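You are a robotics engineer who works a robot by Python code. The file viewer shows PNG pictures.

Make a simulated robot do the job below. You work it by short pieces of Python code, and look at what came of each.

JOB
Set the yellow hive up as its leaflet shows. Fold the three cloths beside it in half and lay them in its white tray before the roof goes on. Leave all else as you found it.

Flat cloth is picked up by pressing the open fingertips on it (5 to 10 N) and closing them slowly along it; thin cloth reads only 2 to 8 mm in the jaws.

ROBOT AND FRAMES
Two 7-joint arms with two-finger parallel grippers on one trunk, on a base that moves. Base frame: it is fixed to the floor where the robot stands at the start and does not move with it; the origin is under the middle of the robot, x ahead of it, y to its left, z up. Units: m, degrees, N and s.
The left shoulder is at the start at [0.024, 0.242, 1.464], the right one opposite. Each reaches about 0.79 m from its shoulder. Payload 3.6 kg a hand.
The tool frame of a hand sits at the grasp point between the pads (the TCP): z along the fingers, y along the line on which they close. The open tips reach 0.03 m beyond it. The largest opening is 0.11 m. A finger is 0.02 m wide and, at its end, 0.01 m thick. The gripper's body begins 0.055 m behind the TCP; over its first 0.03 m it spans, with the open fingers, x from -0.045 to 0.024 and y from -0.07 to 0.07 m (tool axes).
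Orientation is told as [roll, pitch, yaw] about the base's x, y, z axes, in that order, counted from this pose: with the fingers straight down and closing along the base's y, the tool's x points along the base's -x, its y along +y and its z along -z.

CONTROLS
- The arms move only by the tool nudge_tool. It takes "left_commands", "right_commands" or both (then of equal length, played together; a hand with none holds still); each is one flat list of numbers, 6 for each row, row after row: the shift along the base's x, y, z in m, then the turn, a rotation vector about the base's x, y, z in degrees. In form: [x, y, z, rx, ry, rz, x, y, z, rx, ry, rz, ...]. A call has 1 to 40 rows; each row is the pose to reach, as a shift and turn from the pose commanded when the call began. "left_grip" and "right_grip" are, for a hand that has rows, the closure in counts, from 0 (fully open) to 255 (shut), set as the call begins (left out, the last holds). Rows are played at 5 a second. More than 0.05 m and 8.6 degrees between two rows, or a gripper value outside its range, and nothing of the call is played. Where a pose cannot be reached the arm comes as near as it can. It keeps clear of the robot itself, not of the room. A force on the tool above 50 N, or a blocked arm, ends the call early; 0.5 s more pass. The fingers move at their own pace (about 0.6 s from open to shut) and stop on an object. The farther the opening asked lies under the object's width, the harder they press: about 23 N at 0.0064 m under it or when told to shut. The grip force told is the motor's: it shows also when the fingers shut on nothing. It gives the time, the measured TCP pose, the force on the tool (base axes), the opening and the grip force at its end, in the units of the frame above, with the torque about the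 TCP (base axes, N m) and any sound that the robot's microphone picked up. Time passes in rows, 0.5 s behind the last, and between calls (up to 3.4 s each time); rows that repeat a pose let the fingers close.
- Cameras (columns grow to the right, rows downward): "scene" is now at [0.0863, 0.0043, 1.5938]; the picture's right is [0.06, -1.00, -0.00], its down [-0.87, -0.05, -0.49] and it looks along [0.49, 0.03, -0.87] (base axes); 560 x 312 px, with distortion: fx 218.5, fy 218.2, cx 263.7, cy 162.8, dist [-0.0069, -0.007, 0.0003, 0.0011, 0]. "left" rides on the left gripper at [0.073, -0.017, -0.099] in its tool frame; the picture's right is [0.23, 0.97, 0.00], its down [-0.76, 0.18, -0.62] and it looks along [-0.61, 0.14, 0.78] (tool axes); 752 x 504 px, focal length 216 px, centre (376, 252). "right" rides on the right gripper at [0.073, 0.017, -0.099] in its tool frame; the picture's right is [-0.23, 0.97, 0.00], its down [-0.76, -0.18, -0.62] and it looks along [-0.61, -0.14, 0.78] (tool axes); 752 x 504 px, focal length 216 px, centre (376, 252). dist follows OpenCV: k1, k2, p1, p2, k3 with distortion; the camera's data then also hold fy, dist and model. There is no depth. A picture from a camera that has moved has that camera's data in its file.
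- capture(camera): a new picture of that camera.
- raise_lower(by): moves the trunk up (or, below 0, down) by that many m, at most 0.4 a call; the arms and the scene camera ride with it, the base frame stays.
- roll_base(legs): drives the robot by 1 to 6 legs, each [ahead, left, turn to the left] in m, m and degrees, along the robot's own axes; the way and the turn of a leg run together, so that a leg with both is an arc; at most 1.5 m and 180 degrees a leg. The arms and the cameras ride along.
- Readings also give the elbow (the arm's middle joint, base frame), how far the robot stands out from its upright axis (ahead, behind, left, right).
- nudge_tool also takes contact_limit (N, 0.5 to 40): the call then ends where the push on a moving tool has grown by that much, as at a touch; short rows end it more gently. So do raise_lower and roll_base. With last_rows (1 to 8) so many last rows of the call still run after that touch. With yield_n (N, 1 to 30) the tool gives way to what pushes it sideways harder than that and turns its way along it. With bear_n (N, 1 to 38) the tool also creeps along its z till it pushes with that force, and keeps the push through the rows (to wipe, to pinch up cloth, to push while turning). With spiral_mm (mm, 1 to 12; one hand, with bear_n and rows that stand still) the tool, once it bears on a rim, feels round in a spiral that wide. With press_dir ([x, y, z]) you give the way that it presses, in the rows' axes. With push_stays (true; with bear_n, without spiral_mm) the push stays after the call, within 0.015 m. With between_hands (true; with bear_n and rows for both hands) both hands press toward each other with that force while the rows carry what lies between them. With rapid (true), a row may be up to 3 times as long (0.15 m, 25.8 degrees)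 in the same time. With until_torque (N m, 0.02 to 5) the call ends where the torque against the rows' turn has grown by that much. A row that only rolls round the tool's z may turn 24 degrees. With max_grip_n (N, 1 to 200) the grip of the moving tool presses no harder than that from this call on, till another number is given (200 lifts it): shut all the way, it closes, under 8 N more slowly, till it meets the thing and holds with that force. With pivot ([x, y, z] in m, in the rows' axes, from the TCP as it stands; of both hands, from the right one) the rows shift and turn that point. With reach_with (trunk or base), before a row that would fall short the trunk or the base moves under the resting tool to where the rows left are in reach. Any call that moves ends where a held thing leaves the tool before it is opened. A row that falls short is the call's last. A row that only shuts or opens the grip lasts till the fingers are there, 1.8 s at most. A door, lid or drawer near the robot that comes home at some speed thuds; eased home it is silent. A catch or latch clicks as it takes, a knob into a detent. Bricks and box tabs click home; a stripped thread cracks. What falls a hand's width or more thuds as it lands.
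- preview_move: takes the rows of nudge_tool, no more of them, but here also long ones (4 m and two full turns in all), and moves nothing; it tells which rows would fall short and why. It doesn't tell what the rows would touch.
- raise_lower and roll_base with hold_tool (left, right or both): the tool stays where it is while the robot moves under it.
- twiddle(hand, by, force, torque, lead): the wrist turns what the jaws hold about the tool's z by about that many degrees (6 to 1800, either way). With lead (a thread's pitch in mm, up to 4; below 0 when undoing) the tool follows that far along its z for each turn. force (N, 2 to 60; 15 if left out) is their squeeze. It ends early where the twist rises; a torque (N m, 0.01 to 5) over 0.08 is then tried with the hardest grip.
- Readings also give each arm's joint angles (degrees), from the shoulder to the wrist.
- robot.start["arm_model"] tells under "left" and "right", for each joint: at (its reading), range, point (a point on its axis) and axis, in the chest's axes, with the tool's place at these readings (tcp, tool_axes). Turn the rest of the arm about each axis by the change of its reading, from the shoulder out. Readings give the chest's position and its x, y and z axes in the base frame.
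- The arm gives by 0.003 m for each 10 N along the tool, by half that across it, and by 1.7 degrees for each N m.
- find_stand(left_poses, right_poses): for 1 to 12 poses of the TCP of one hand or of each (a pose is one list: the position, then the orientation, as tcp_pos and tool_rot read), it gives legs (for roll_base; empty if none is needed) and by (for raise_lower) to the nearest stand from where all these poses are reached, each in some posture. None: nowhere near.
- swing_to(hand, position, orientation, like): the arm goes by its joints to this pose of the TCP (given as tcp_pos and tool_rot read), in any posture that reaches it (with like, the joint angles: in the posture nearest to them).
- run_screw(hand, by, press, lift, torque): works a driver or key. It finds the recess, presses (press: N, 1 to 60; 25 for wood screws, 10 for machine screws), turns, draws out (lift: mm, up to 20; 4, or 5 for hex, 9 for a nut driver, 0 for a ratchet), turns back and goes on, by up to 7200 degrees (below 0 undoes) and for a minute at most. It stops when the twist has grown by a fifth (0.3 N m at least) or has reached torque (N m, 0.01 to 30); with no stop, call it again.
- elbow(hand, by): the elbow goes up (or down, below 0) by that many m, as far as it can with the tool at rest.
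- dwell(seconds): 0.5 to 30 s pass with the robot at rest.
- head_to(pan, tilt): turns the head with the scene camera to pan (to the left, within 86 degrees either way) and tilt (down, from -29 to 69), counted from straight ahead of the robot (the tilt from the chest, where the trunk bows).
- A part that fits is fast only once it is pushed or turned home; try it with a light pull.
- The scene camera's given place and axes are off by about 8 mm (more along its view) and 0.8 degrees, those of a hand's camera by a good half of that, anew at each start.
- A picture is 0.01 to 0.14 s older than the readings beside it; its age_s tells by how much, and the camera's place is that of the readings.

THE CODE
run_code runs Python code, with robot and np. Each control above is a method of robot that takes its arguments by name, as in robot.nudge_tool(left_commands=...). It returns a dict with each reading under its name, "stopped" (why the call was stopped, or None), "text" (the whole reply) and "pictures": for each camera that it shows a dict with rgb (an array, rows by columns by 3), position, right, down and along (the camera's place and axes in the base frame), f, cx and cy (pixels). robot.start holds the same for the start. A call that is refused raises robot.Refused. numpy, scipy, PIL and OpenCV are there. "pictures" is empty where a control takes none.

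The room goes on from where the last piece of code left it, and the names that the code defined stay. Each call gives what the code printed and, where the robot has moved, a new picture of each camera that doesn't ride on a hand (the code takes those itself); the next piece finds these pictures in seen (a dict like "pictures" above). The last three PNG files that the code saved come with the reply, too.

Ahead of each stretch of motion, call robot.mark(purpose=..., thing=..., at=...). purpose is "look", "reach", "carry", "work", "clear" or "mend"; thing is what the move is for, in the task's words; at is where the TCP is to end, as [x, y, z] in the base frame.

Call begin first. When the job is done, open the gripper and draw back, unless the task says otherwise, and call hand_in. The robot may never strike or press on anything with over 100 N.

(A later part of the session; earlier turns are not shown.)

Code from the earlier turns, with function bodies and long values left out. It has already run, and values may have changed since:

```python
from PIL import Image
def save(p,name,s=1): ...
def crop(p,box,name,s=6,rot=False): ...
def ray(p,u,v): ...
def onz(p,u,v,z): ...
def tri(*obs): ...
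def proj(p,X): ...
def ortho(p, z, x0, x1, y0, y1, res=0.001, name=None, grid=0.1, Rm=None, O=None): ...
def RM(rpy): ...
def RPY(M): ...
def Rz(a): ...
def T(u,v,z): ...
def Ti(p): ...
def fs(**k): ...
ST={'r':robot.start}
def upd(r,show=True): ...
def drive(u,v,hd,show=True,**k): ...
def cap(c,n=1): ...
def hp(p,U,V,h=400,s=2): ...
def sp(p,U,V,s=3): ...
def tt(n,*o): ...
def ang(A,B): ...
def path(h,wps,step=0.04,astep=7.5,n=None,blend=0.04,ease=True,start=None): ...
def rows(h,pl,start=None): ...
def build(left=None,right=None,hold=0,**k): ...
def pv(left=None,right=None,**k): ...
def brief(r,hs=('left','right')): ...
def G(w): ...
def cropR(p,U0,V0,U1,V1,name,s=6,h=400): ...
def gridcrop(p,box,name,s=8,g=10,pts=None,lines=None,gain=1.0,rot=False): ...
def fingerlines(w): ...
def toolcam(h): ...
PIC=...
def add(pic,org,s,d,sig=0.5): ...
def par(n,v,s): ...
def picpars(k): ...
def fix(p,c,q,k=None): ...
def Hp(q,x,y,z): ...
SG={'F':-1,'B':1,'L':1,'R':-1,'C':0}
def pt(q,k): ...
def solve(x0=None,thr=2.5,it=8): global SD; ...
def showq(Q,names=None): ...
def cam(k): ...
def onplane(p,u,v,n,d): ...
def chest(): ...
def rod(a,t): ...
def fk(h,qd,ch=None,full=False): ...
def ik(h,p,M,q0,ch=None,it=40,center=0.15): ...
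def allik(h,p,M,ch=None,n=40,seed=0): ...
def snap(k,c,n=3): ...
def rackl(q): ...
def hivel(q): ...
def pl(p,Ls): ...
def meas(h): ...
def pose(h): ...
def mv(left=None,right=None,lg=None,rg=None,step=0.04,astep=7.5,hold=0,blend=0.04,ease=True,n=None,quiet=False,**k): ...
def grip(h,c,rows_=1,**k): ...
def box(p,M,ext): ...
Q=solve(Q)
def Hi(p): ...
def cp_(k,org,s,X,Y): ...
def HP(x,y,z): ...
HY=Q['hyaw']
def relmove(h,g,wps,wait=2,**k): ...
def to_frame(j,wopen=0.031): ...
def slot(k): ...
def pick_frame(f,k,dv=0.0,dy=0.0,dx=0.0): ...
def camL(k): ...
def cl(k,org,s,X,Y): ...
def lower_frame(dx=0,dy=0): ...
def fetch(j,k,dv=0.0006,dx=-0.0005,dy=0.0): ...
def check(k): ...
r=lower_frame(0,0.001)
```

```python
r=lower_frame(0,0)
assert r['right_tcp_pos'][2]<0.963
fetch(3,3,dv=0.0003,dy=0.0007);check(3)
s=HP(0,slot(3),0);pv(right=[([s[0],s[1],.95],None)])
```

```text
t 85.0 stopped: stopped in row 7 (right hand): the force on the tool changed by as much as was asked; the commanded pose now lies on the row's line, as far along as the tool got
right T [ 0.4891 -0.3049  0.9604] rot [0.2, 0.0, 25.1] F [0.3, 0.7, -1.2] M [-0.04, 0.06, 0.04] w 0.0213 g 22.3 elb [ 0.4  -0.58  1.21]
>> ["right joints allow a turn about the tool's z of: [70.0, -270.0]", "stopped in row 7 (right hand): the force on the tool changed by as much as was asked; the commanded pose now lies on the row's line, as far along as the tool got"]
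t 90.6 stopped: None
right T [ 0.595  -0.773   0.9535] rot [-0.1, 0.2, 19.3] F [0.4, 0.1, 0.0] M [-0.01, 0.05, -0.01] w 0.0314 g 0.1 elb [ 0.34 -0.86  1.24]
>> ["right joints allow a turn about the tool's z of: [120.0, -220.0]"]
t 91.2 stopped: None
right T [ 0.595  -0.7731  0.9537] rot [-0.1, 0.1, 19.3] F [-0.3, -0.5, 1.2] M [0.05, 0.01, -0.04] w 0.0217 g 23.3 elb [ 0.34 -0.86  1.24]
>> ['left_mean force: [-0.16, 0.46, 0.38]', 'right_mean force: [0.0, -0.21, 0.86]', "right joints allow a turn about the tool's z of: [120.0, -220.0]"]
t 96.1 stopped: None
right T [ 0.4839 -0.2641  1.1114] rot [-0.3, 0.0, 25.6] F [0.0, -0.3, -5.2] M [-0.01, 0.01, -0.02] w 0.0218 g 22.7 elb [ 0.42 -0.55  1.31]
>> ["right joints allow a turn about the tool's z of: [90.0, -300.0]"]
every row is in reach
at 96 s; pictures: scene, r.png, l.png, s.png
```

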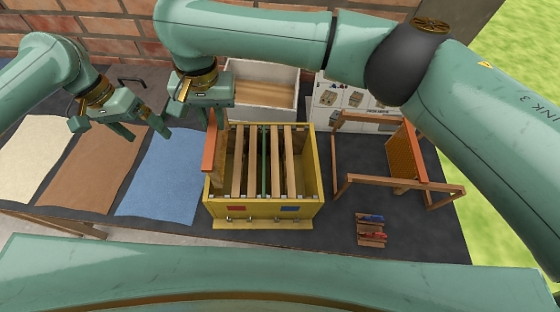

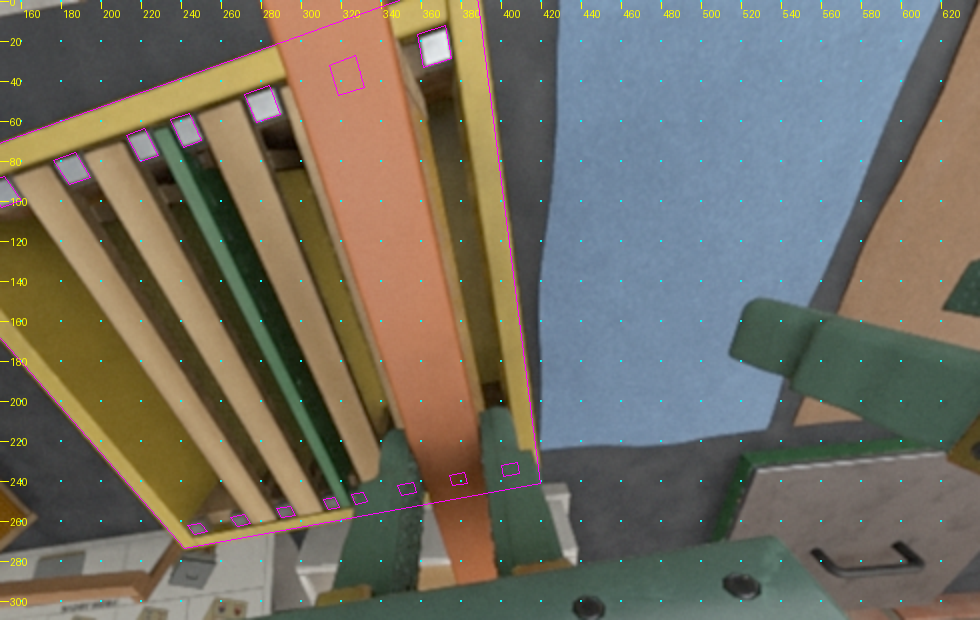

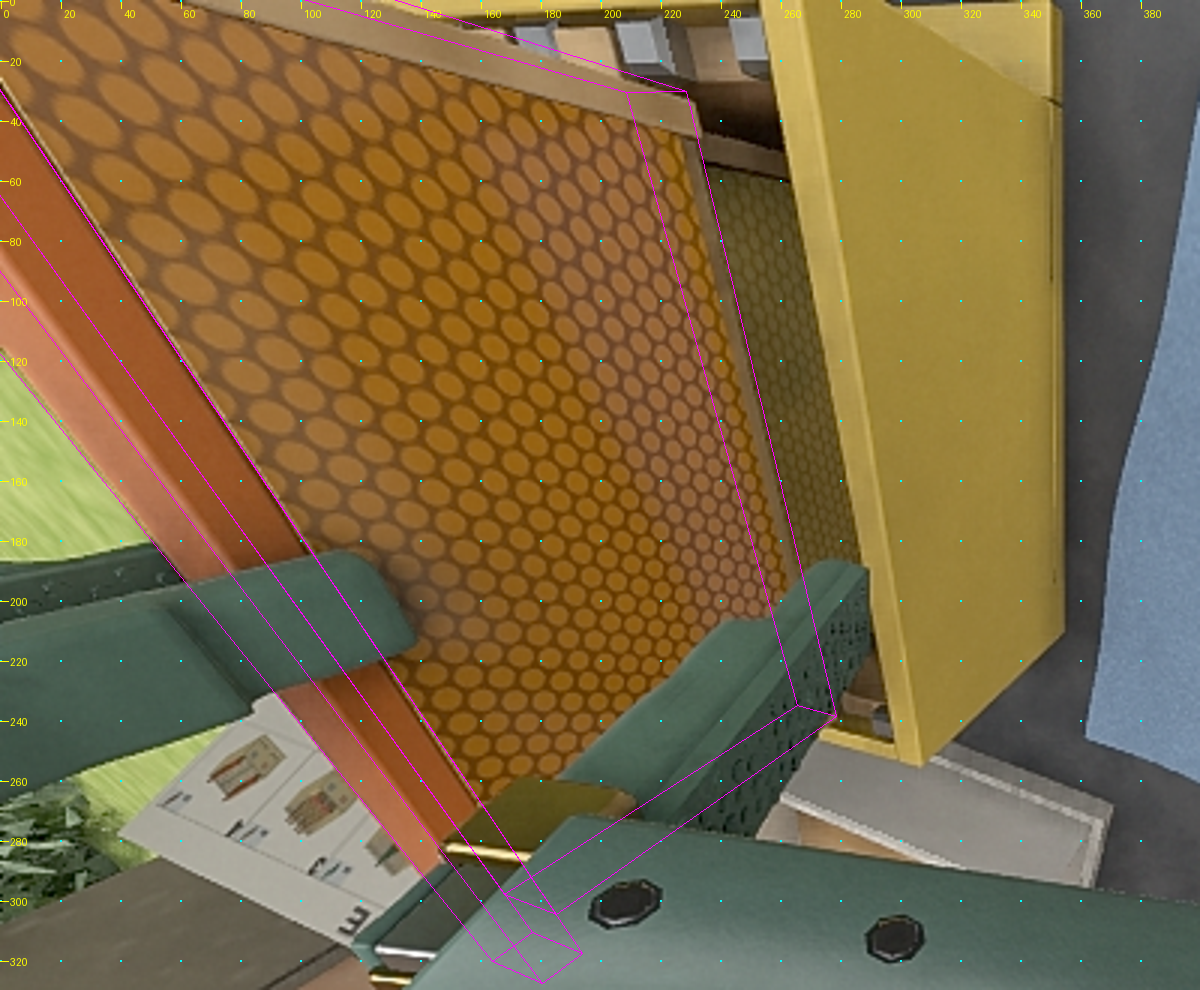

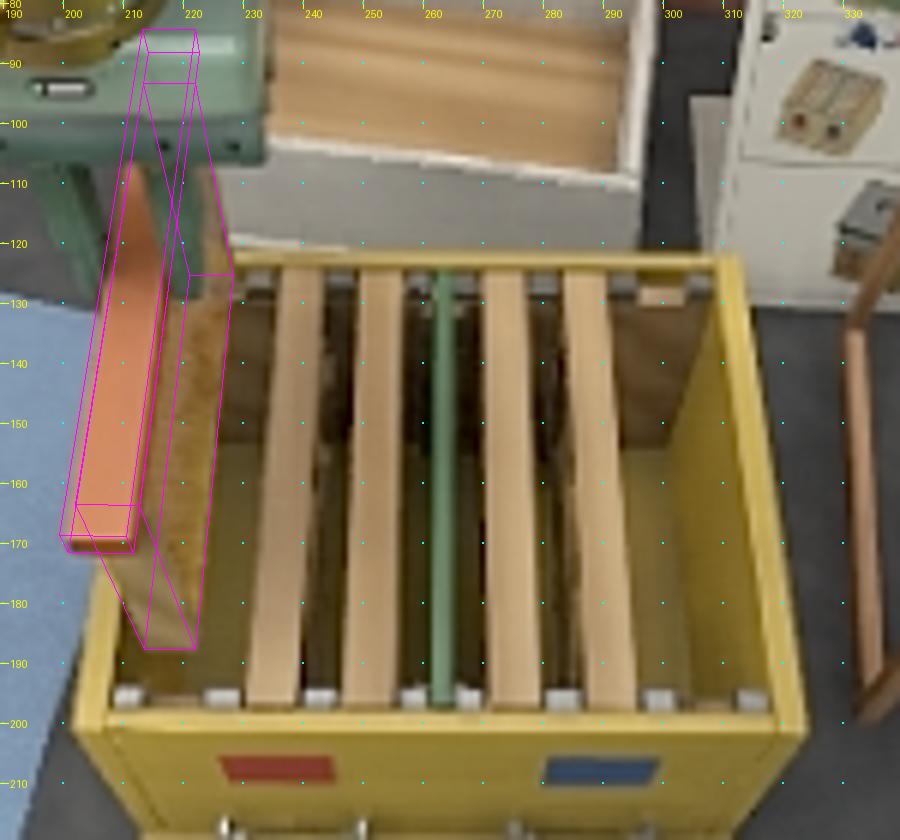

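```python
def lower_frame(dx=0,dy=0,lim=4):
    p=pose('right')[0]+Rz(HY)@[dx,dy,0]
    mv(right=[([p[0],p[1],.982],None)],step=0.025,quiet=True)
    return mv(right=[([p[0],p[1],.948],None)],step=0.005,ease=False,contact_limit=lim)
r=lower_frame(0,0,7)
assert r['right_tcp_pos'][2]<0.963
fetch(4,-3,dv=0.0002,dy=0.0004);check(-3)
```

```text
t 99.7 stopped: stopped in row 6 (right hand): the force on the tool changed by as much as was asked; the commanded pose now lies on the row's line, as far along as the tool got
right T [ 0.4832 -0.2646  0.9603] rot [-0.2, -0.1, 25.5] F [0.6, 0.1, -4.1] M [-0.03, 0.14, -0.03] w 0.0218 g 23.1 elb [ 0.39 -0.53  1.23]
>> ["right joints allow a turn about the tool's z of: [80.0, -260.0]", "stopped in row 6 (right hand): the force on the tool changed by as much as was asked; the commanded pose now lies on the row's line, as far along as the tool got"]
t 106.0 stopped: None
right T [ 0.5954 -0.8172  0.954 ] rot [-0.1, 0.3, 19.4] F [0.3, 0.2, -0.5] M [-0.03, 0.04, -0.02] w 0.0308 g 0.1 elb [ 0.33 -0.87  1.25]
>> ["right joints allow a turn about the tool's z of: [130.0, -210.0]"]
t 106.7 stopped: None
right T [ 0.595  -0.8173  0.954 ] rot [0.0, 0.3, 18.9] F [0.7, -0.3, -0.6] M [0.0, 0.01, 0.0] w 0.0217 g 23.0 elb [ 0.33 -0.87  1.25]
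>> ['left_mean force: [-0.14, 0.38, 0.12]', 'right_mean force: [0.58, -0.05, -0.22]', "right joints allow a turn about the tool's z of: [130.0, -210.0]"]
t 110.5 stopped: None
right T [ 0.5101 -0.4888  1.1114] rot [-0.1, 0.4, 25.7] F [0.1, -0.3, -4.9] M [0.02, 0.02, 0.0] w 0.0218 g 23.0 elb [ 0.42 -0.76  1.32]
>> ["right joints allow a turn about the tool's z of: [100.0, -300.0]"]
at 110 s; pictures: scene, r.png, l.png, s.png
```

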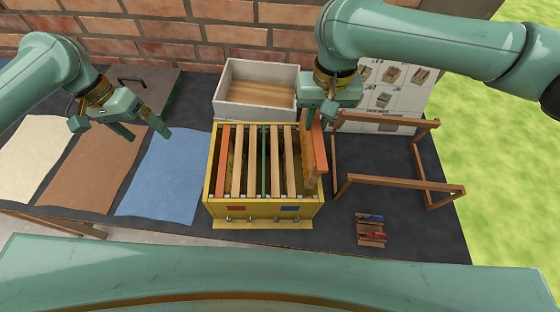

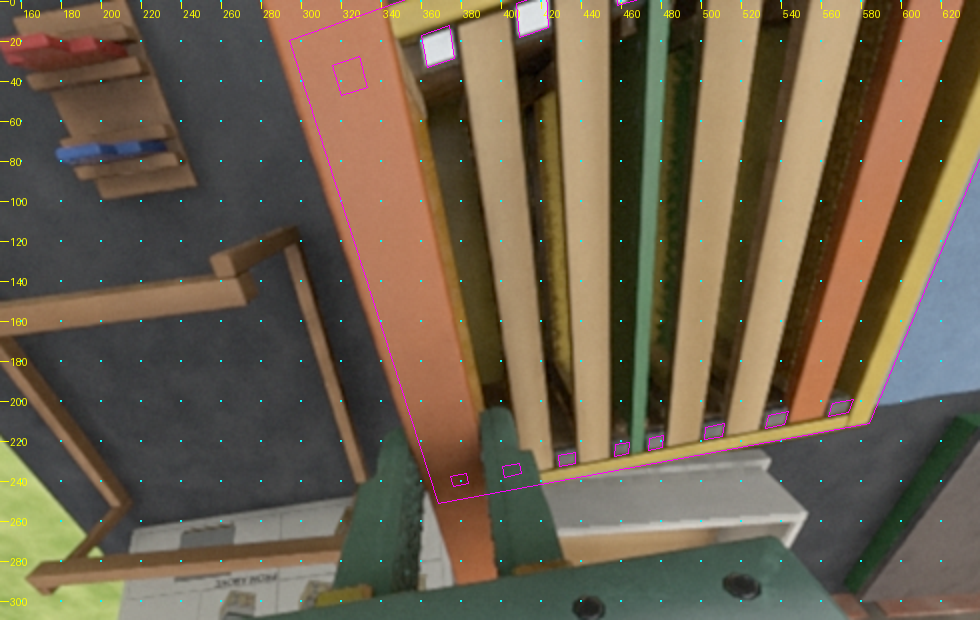

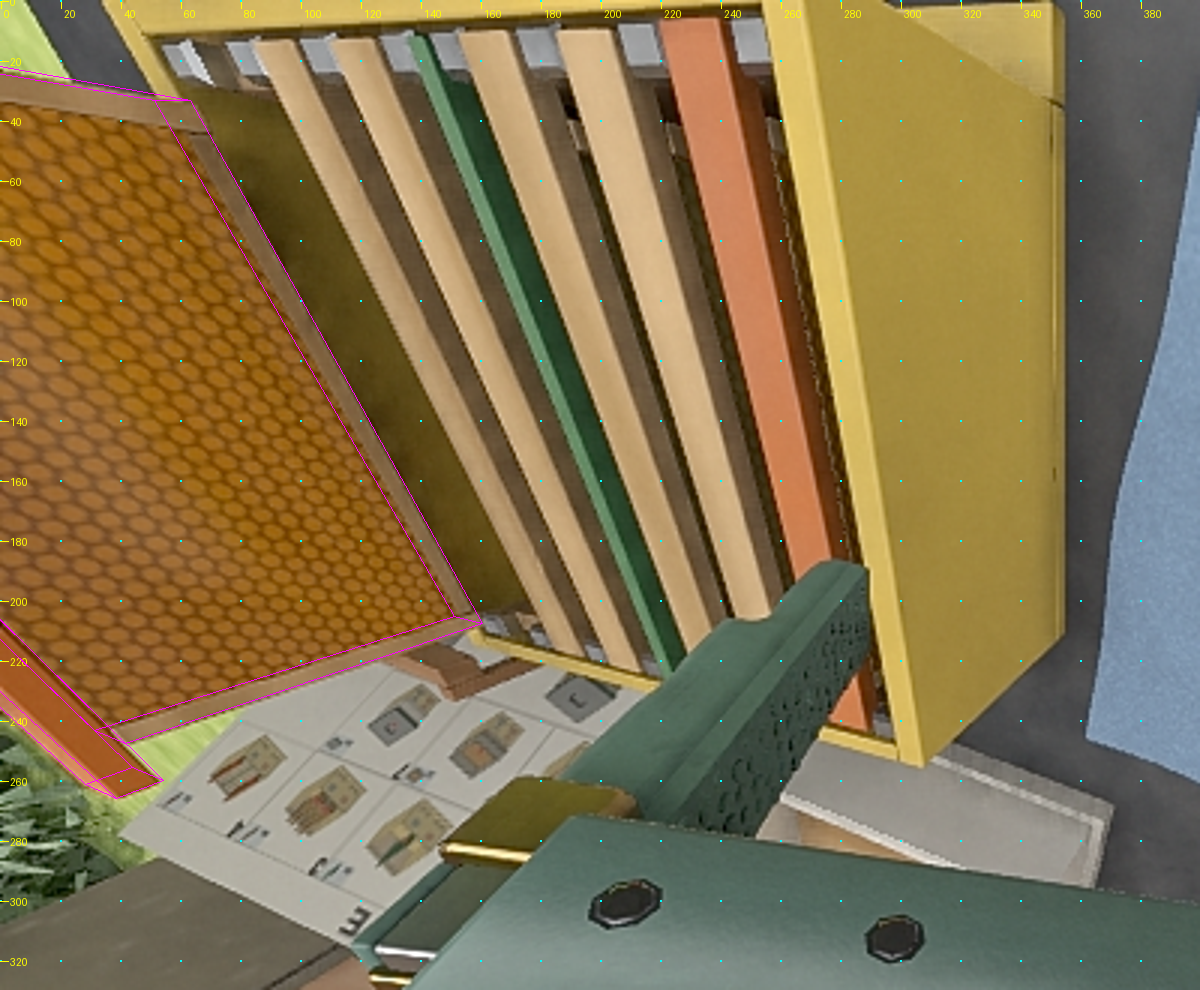

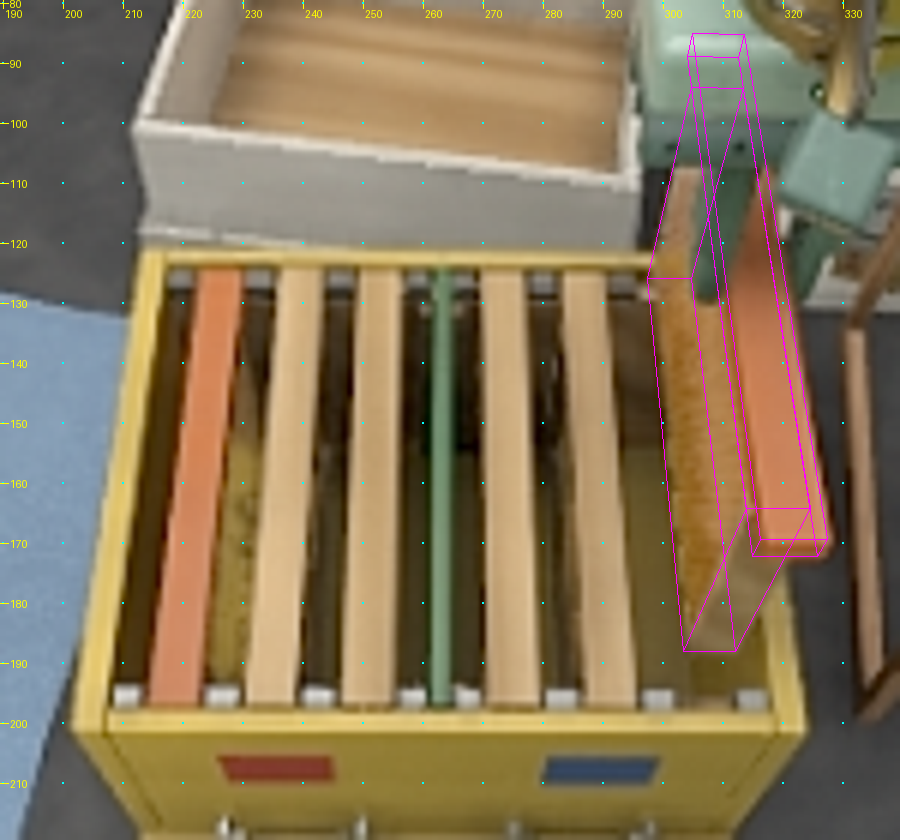

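```python
PIC['R10']=PIC['Rc'];PIC['S10']=PIC['Sc']
r=lower_frame(0,0.0003,7)
def multi(items,name,cols=2):
    ims=[]
    for k,bx,s,kw in items:
        gridcrop(PIC[k][1],bx,'t.png',s,kw.pop('g',10),**kw);ims.append(Image.open('t.png').copy())
    w=max(i.width for i in ims);h=max(i.height for i in ims);rw=-(-len(ims)//cols)
    a=Image.new('RGB',(w*cols,h*rw))
    for n,i in enumerate(ims): a.paste(i,(w*(n%cols),h*(n//cols)))
    a.save(name)
gridcrop(PIC['R1'][1],(325,30,415,145),'a.png',9,10,gain=1.3)
gridcrop(PIC['L0'][1],(25,165,135,240),'b.png',12,10,gain=1.3)
gridcrop(PIC['R10'][1],(130,0,260,110),'c.png',9,10,gain=1.3)
```

```text
t 114.1 stopped: stopped in row 7 (right hand): the force on the tool changed by as much as was asked; the commanded pose now lies on the row's line, as far along as the tool got
right T [ 0.5094 -0.4882  0.9603] rot [-0.1, 0.4, 25.7] F [0.3, 0.2, -4.7] M [-0.05, 0.07, -0.01] w 0.0218 g 22.9 elb [ 0.4  -0.75  1.22]
>> ["right joints allow a turn about the tool's z of: [80.0, -260.0]", "stopped in row 7 (right hand): the force on the tool changed by as much as was asked; the commanded pose now lies on the row's line, as far along as the tool got"]
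at 114 s; pictures: scene, a.png, b.png, c.png
```

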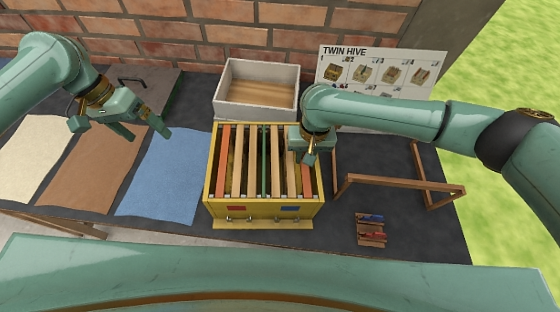

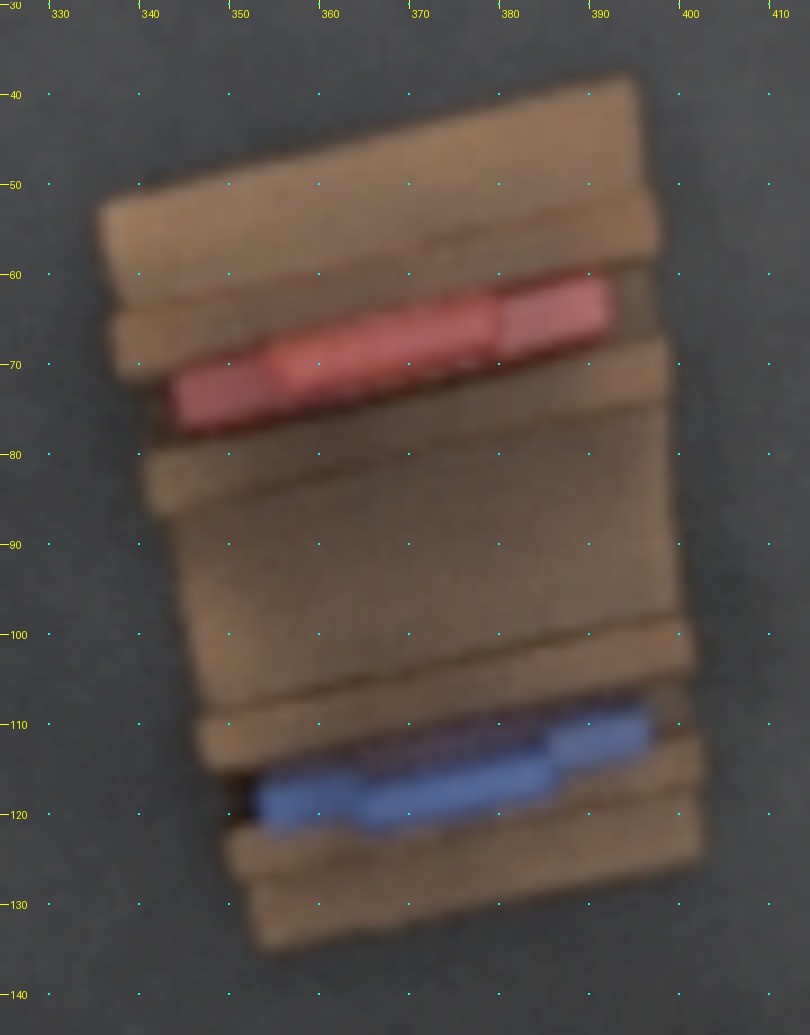

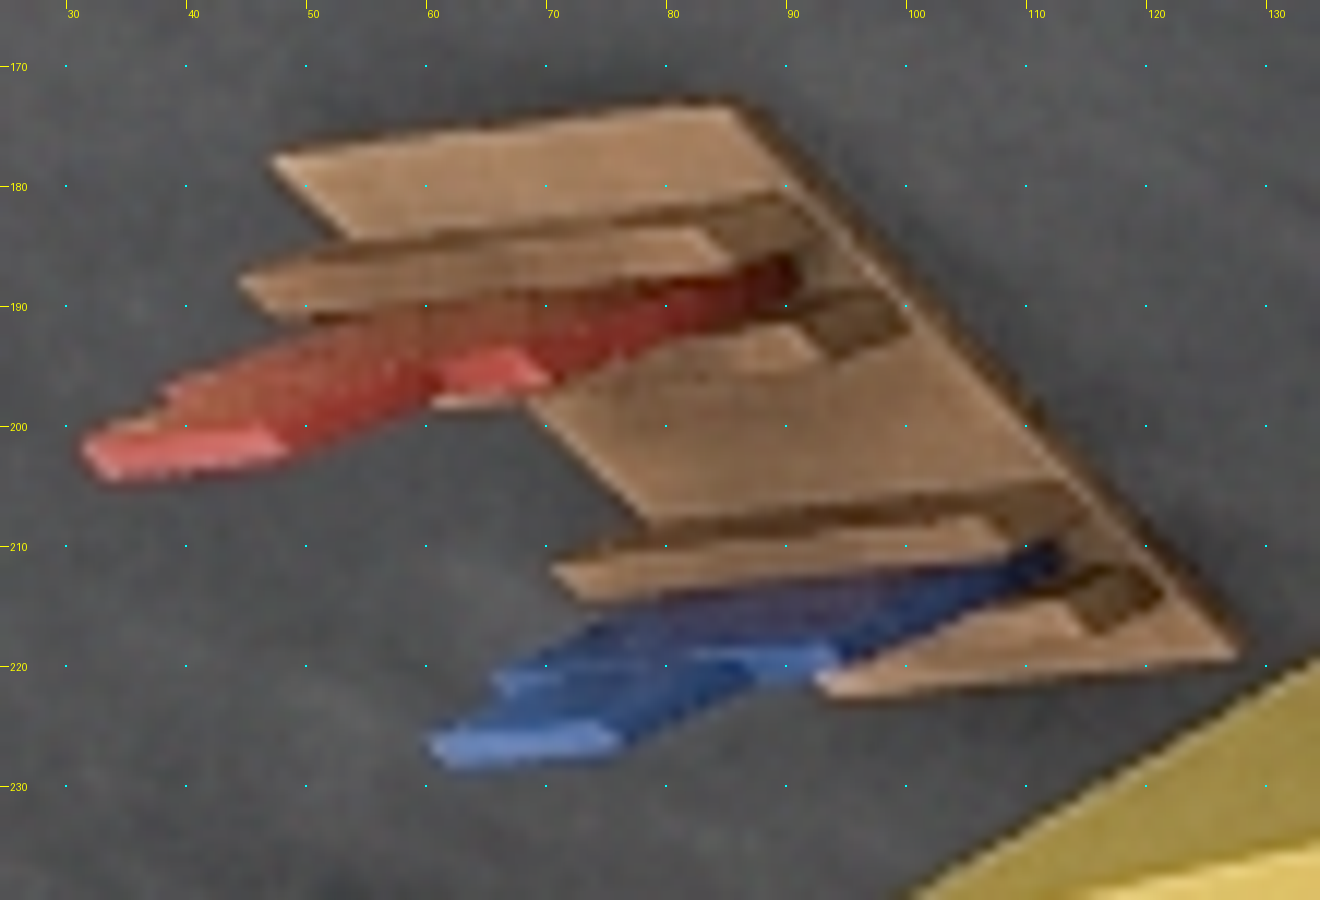

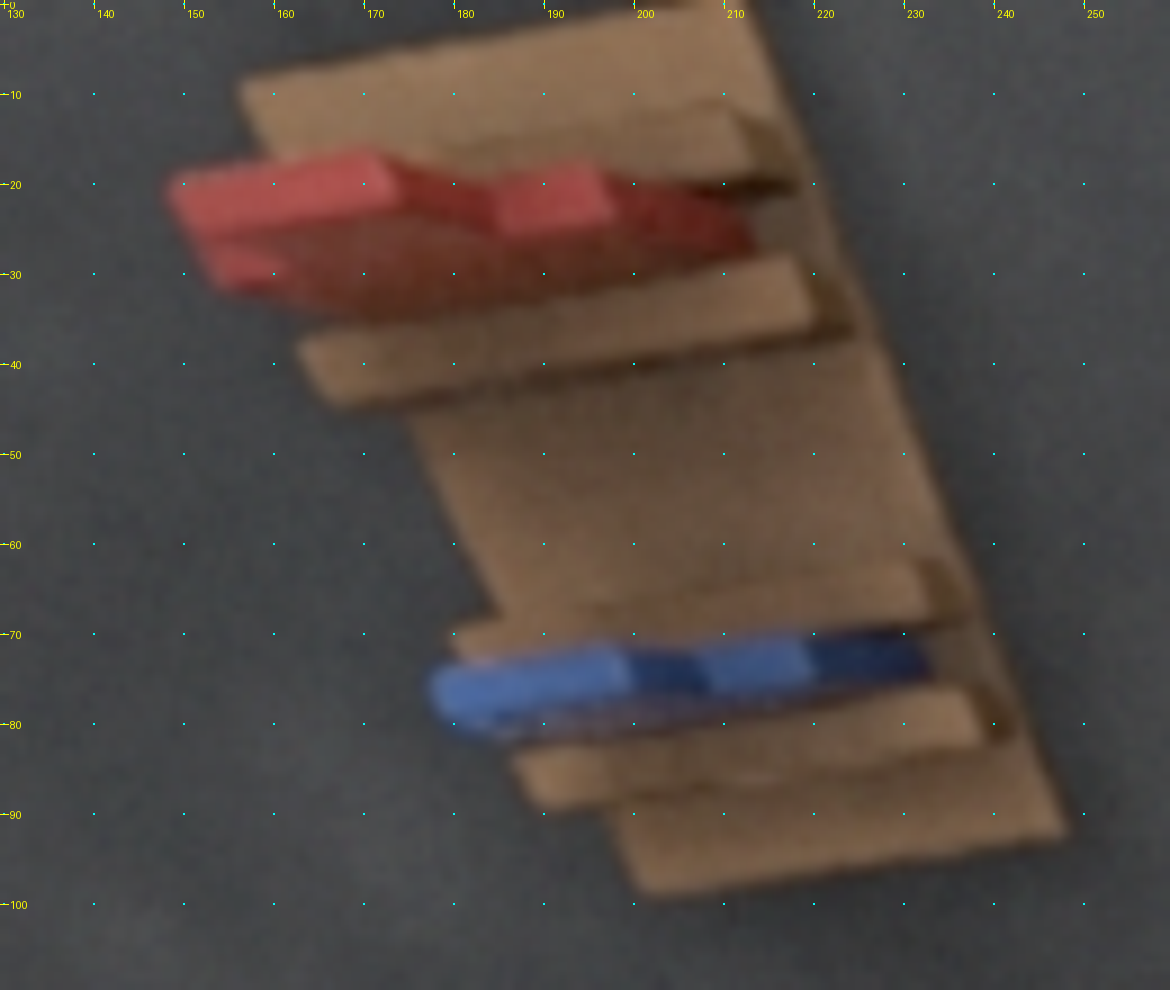

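```python
picpars('R10')
add('R10',(150,0),2,{'top BL':(870,423),'blk F R 2':(438,47),'blk F R 1':(533,17),'blk B R 1':(566,458),'blk B R 0':(622,448),'blk B L 0':(656,442),'blk B L 1':(714,430),'blk B L 2':(777,419),'blk B L 3':(840,407)},0.8)
for n,v in dict(gx=.58,gy=-.52,gz=.78,gl=.06,gw=.04,GW=.06,TW=.03,gzt=.85,gzs=.83,gu0=-.03,gu1=.03).items(): par(n,v,1.)
par('gyaw',19,50);par('gv0',0,.003);par('gv1',0,.003)
def Gp(q,x,y,z): return Rz(q['gyaw'])@np.array([x,y,0])+[q['gx'],q['gy'],z]
def EXTRA(q,w):
    if w[0]=='gst': return Gp(q,SG[w[1][0]]*q['gl'],SG[w[1][1]]*q['gw'],q['gz'])
    if w[0]=='tab': return Gp(q,q['gu'+w[1]],q['gv'+w[1]]+SG[w[2]]*q['TW']/2,q['gzt'])
    if w[0]=='sho': return Gp(q,q['gu'+w[1]],q['gv'+w[1]]+SG[w[2]]*q['GW']/2,q['gzs'])
    return EXTRA2(q,w)
add('R1',(325,30),9,{'gst FR':(100,204),'gst FL':(634,73),'gst BL':(703,856),'gst BR':(259,952),'sho 0 R':(173,403),'sho 0 L':(608,302),'tab 0 R':(268,371),'tab 0 L':(499,319),'sho 1 R':(258,808),'sho 1 L':(652,729),'tab 1 R':(360,812),'tab 1 L':(556,772)},0.6)
add('L0',(25,165),12,{'gst FR':(270,157),'gst FL':(731,106),'gst BL':(1238,656),'tab 0 R':(91,459),'tab 0 L':(277,442),'sho 0 L':(537,367),'tab 1 R':(436,753),'tab 1 L':(612,736),'sho 1 L':(840,661)},0.7)
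add('R10',(130,0),9,{'gst FR':(238,81),'gst BR':(642,896),'gst BL':(1068,833),'tab 0 R':(178,208),'tab 0 L':(388,180),'sho 0 L':(603,190),'tab 1 R':(436,695),'tab 1 L':(627,671),'sho 1 L':(805,660)},0.6)
Q=solve(Q);showq(Q,'gx gy gz gl gw GW TW gzt gzs gu0 gu1 gv0 gv1 gyaw a kb zk k0 k1 zf e hyaw'.split())
for k in('R1','R10','L0'): print(k,[round(Q['p%s%d'%(k,i)]*1000,1) for i in range(3)],[round(Q['q%s%d'%(k,i)],2) for i in range(3)])
for j in'01': print(Ti(pt(Q,'tab %s C'%j)))
print('thick',Ti(onz(*cp_('R1',(325,30),9,494,293),Q['gzt']))-Ti(onz(*cp_('R1',(325,30),9,501,347),Q['gzt'])),Ti(onz(*cp_('R10',(130,0),9,376,150),Q['gzt']))-Ti(onz(*cp_('R10',(130,0),9,399,210),Q['gzt'])))
hm=Rz(Q['hyaw'])
def hortho(k,z,x0,x1,y0,y1,name,res=.0002,grid=.01):
    return ortho(cam(k),z,x0,x1,y0,y1,res,name,grid,Rz(Q['hyaw']),np.array([Q['hx'],Q['hy'],0]))
hortho('L1',Q['zk'],-.17,-.11,-.13,.13,'a.png',res=.00017)
gridcrop(PIC['L0'][1],(150,135,330,215),'b.png',8,10,gain=1.3)
```

```text
rms 0.5454329408278235
gx 0.5922±0.0012, gy -0.5612±0.0012, gz 0.7848±0.0021, gl 0.0494±0.0003, gw 0.0396±0.0004, GW 0.0603±0.0007, TW 0.0295±0.0005, gzt 0.8465±0.0018, gzs 0.8255±0.0019, gu0 -0.0249±0.0003, gu1 0.0246±0.0004, gv0 -0.0005±0.0005, gv1 -0.0000±0.0005, gyaw 18.6729±0.2462, a 0.1284±0.0005, kb 0.1348±0.0005, zk 0.8209±0.0018, k0 0.0379±0.0005, k1 0.1059±0.0006, zf 0.7916±0.0018, e 0.1586±0.0006, hyaw 25.4381±0.1168
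R1 [0.0, -1.8, 0.6] [0.13, -0.32, -0.07]
R10 [0.0, -0.2, 0.8] [0.0, -0.05, 0.01]
L0 [1.1, -0.7, -0.2] [-0.01, -0.06, 0.15]
[ 0.3523 -0.7238  0.8465]
[ 0.4018 -0.7236  0.8465]
thick [-0.0053 -0.      0.    ] [-0.0053  0.0008  0.    ]
at 114 s; pictures: a.png, b.png
```

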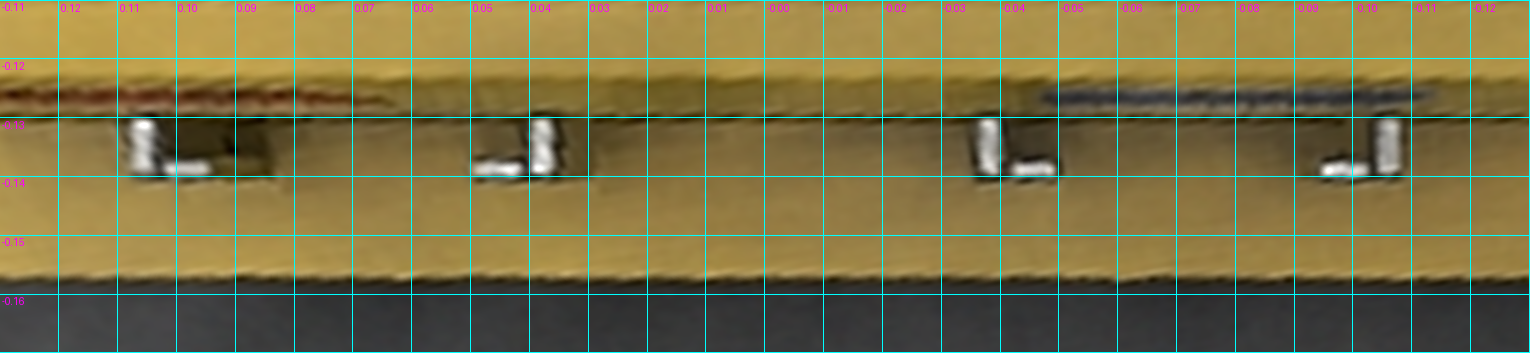

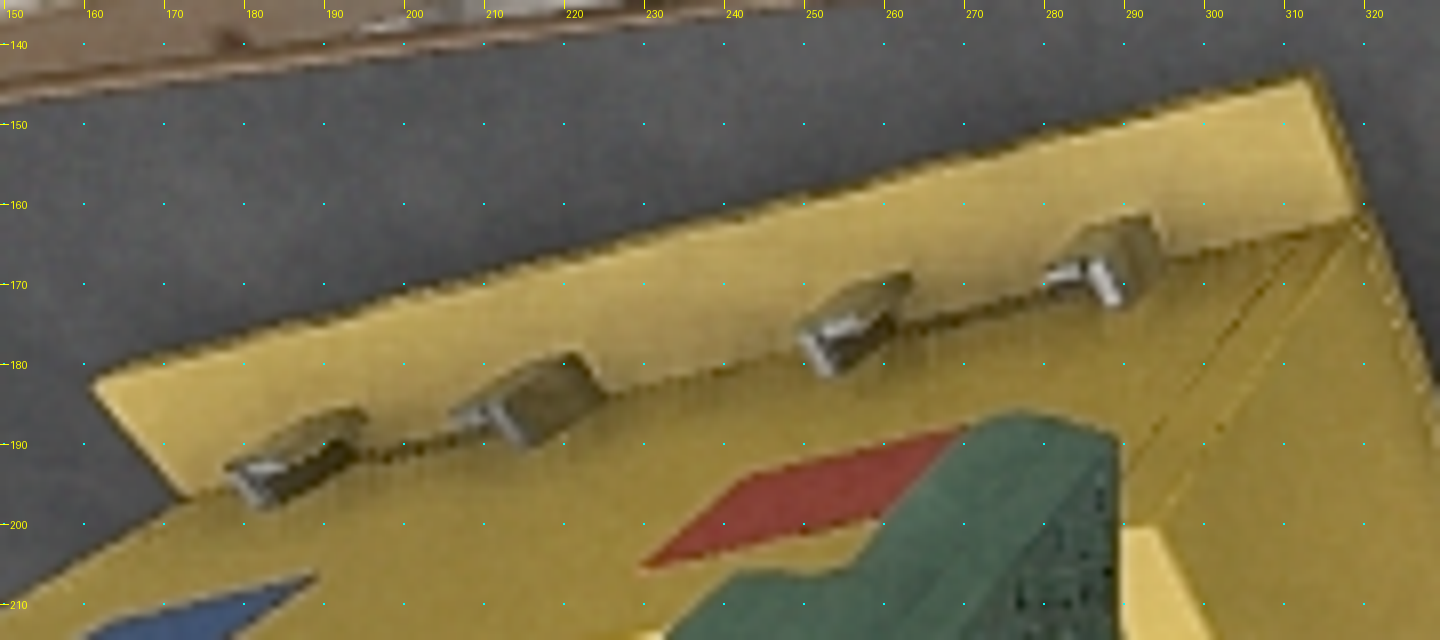

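```python
GP=-35
def gate_tcp(center,yaw,pitch=GP,over=0.0035,zc=None):
    M=RM([0,pitch,yaw]);corner=np.array(center)+Rz(yaw)@[over,0,0];corner[2]=zc
    return corner-M@np.array([-.01,0,.03]),M
g0,Mg=gate_tcp(pt(Q,'tab 0 C'),Q['gyaw'],zc=.833);g1,_=gate_tcp(pt(Q,'tab 1 C'),Q['gyaw'],zc=.833)
s0,Ms=gate_tcp(HP(-.133,.072,0),HY,zc=.84);s1,_=gate_tcp(HP(-.133,-.072,0),HY,zc=.84)
print(Ti(g0),Ti(g1),Ti(s0),Ti(s1))
up=np.array([0,0,1.])
p=pose('right')[0]
pv(right=[(p+.08*up,None),(g0+.19*up,Mg),(g0,Mg),(g0+.07*up,Mg),(s0+.07*up-T(.03,0,0),Ms),(s0,Ms)],step=.06,astep=10)
fs(right_poses=[[*g0,*RPY(Mg)],[*g1,*RPY(Mg)],[*s0,*RPY(Ms)],[*s1,*RPY(Ms)],[*(s0+.07*up-T(.03,0,0)),*RPY(Ms)]])
cp,C=chest()
for du,dv in[(0,0),(-.1,0),(-.12,.08),(-.16,.12)]:
    q=ST['r']['right_joint angles'];ch=(cp+T(du,dv,0),C);print(du,dv)
    for n,p_,M_ in[('hi',g0+.19*up,Mg),('g0',g0,Mg),('s1',s1,Ms),('s0 hi',s0+.07*up-T(.03,0,0),Ms),('s0',s0,Ms)]:
        q,e,el=ik('right',p_,M_,q,ch);print('  ',n,q.round(),round(e,4),Ti(el).round(2))
```

```text
[ 0.3304 -0.7236  0.8518] [ 0.3799 -0.7235  0.8518] [ 0.3349 -0.3228  0.8588] [ 0.3511 -0.4659  0.8588]
right hand would fall short: row 5, 6, 7, 8, 9, 15, 16, 17, 18, 19, 20 (row 5: joint 4 at its end (1 is at the shoulder); short by 0.006 m and 1.0 degrees; another posture of the arm reaches the last pose; with reach_with the robot looks for a place from which the rows are in reach)
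legs: [[-0.075, 0.075, 0.0]]
by: 0.0
0 0
   hi [ 39.  95. -99. 144.  13. -73. 116.] 0.1143 [ 0.15 -0.97  1.35]
   g0 [ 16.  67. -90. 117.  -9. -64. 127.] 0.0 [ 0.18 -0.93  1.21]
   s1 [ 13.  26. -80. 109.   8. -93. 109.] 0.0 [ 0.2  -0.76  1.07]
   s0 hi [   2.   -2.  -76.  102.    3. -112.  104.] 0.0 [ 0.14 -0.62  1.04]
   s0 [  7.  -1. -76.  87.  -0. -95. 104.] 0.0 [ 0.17 -0.62  1.05]
-0.1 0
   hi [ 52.  84. -90. 141.  36. -71. 103.] 0.0 [ 0.1  -0.96  1.31]
   g0 [ 28.  63. -88. 108.   5. -55. 113.] 0.0 [ 0.12 -0.91  1.2 ]
   s1 [ 28.  24. -81.  99.  19. -84. 105.] 0.0 [ 0.17 -0.75  1.09]
   s0 hi [  21.   -0.  -75.   95.   20. -108.  106.] 0.0 [ 0.14 -0.62  1.06]
   s0 [ 25.  -1. -78.  78.  14. -89. 104.] 0.0 [ 0.16 -0.61  1.07]
-0.12 0.08
   hi [ 53.  94. -89. 131.  38. -49.  86.] 0.0 [ 0.04 -0.89  1.35]
   g0 [ 32.  69. -89. 100.   1. -38. 110.] 0.0 [ 0.1  -0.85  1.23]
   s1 [ 31.  37. -83. 103.  19. -74. 103.] 0.0 [ 0.15 -0.73  1.12]
   s0 hi [  24.   14.  -75.  107.   25. -106.  106.] 0.0 [ 0.14 -0.62  1.07]
   s0 [ 25.  12. -76.  90.  17. -87. 101.] 0.0 [ 0.14 -0.61  1.07]
-0.16 0.12
   hi [ 55.  92. -86. 120.  49. -42.  71.] 0.0 [ 0.   -0.84  1.35]
   g0 [ 34.  68. -87.  90.   7. -27.  98.] 0.0 [ 0.06 -0.81  1.24]
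   s1 [ 35.  41. -83.  98.  22. -65.  97.] 0.0 [ 0.12 -0.71  1.14]
   s0 hi [ 30.  22. -75. 107.  29. -99. 104.] 0.0 [ 0.12 -0.62  1.09]
   s0 [ 30.  18. -76.  89.  20. -80.  98.] 0.0 [ 0.12 -0.6   1.09]
at 114 s; pictures: scene
```

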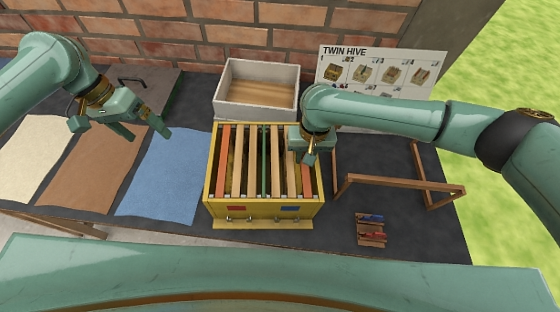

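```python
g0,Mg=gate_tcp(pt(Q,'tab 0 C'),Q['gyaw'],zc=.835);g1,_=gate_tcp(pt(Q,'tab 1 C'),Q['gyaw'],zc=.835)
p=pose('right')[0]
robot.mark(purpose='clear',thing='orange frame',at=[p[0],p[1],1.03])
relmove('right',G(0.031),[([p[0],p[1],1.03],None)],step=0.035)
snap('S11','scene')
robot.mark(purpose='reach',thing='red entrance gate',at=list(g0))
drive(-0.035,-0.39,21.9,show=False);CMD={};print(ST['r']['robot x, y, heading']);brief(ST['r'])
W=[(T(0.335,-0.70,1.0),Mg),(g0+.035*up,Mg)]
t=pv(right=W,blend=0.08)['text']
if 'every row' in t:
    mv(right=W,blend=0.08,rg=G(0.05))
    snap('R12','right',4);snap('S12','scene');snap('L12','left')
def gatel(c,yaw,ztop):
    return box(np.array([c[0],c[1],ztop]),Rz(yaw),[(-.003,.003),(-.015,.015),(-.021,0)])+box(np.array([c[0],c[1],ztop]),Rz(yaw),[(-.003,.003),(-.03,.03),(-.0615,-.021)])
def gl(): return gatel(pt(Q,'tab 0 C'),Q['gyaw'],Q['gzt'])+gatel(pt(Q,'tab 1 C'),Q['gyaw'],Q['gzt'])
gridcrop(PIC['R12'][1],(280,100,460,270),'r.png',6,10,lines=pl(cam('R12'),gl()),gain=1.3)
gridcrop(PIC['S11'][1],(190,100,340,240),'s.png',6,10,gain=1.3)
save(PIC['L12'][1],'l.png',2)
```

```text
t 115.6 stopped: None
right T [ 0.5092 -0.4881  1.0303] rot [0.0, 0.3, 25.7] F [0.1, 0.6, -0.4] M [-0.08, 0.02, -0.02] w 0.0308 g 0.1 elb [ 0.41 -0.76  1.27]
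>> ["right joints allow a turn about the tool's z of: [70.0, -280.0]"]
[0.0901, -0.3864, 21.8]
t 117.3 stopped: None
left T [ 0.3417 -0.069   1.0601] rot [-19.9, -0.2, 15.1] F [-0.6, 0.0, 0.2] M [-0.01, -0.09, 0.03] w 0.11 g 0.0 elb [0.08 0.11 1.22]
right T [ 0.3813 -0.468   1.0306] rot [-0.1, 0.2, 25.7] F [0.5, 0.2, 0.1] M [-0.04, 0.07, -0.03] w 0.0308 g 0.1 elb [ 0.29 -0.74  1.27]
every row is in reach
t 119.7 stopped: None
right T [ 0.3307 -0.7243  0.8877] rot [0.0, -34.8, 18.7] F [-0.1, -0.4, 0.3] M [0.04, 0.02, -0.01] w 0.0498 g 0.0 elb [ 0.11 -0.9   1.24]
>> ["right joints allow a turn about the tool's z of: [170.0, -310.0]"]
at 120 s; pictures: scene, r.png, s.png, l.png
```

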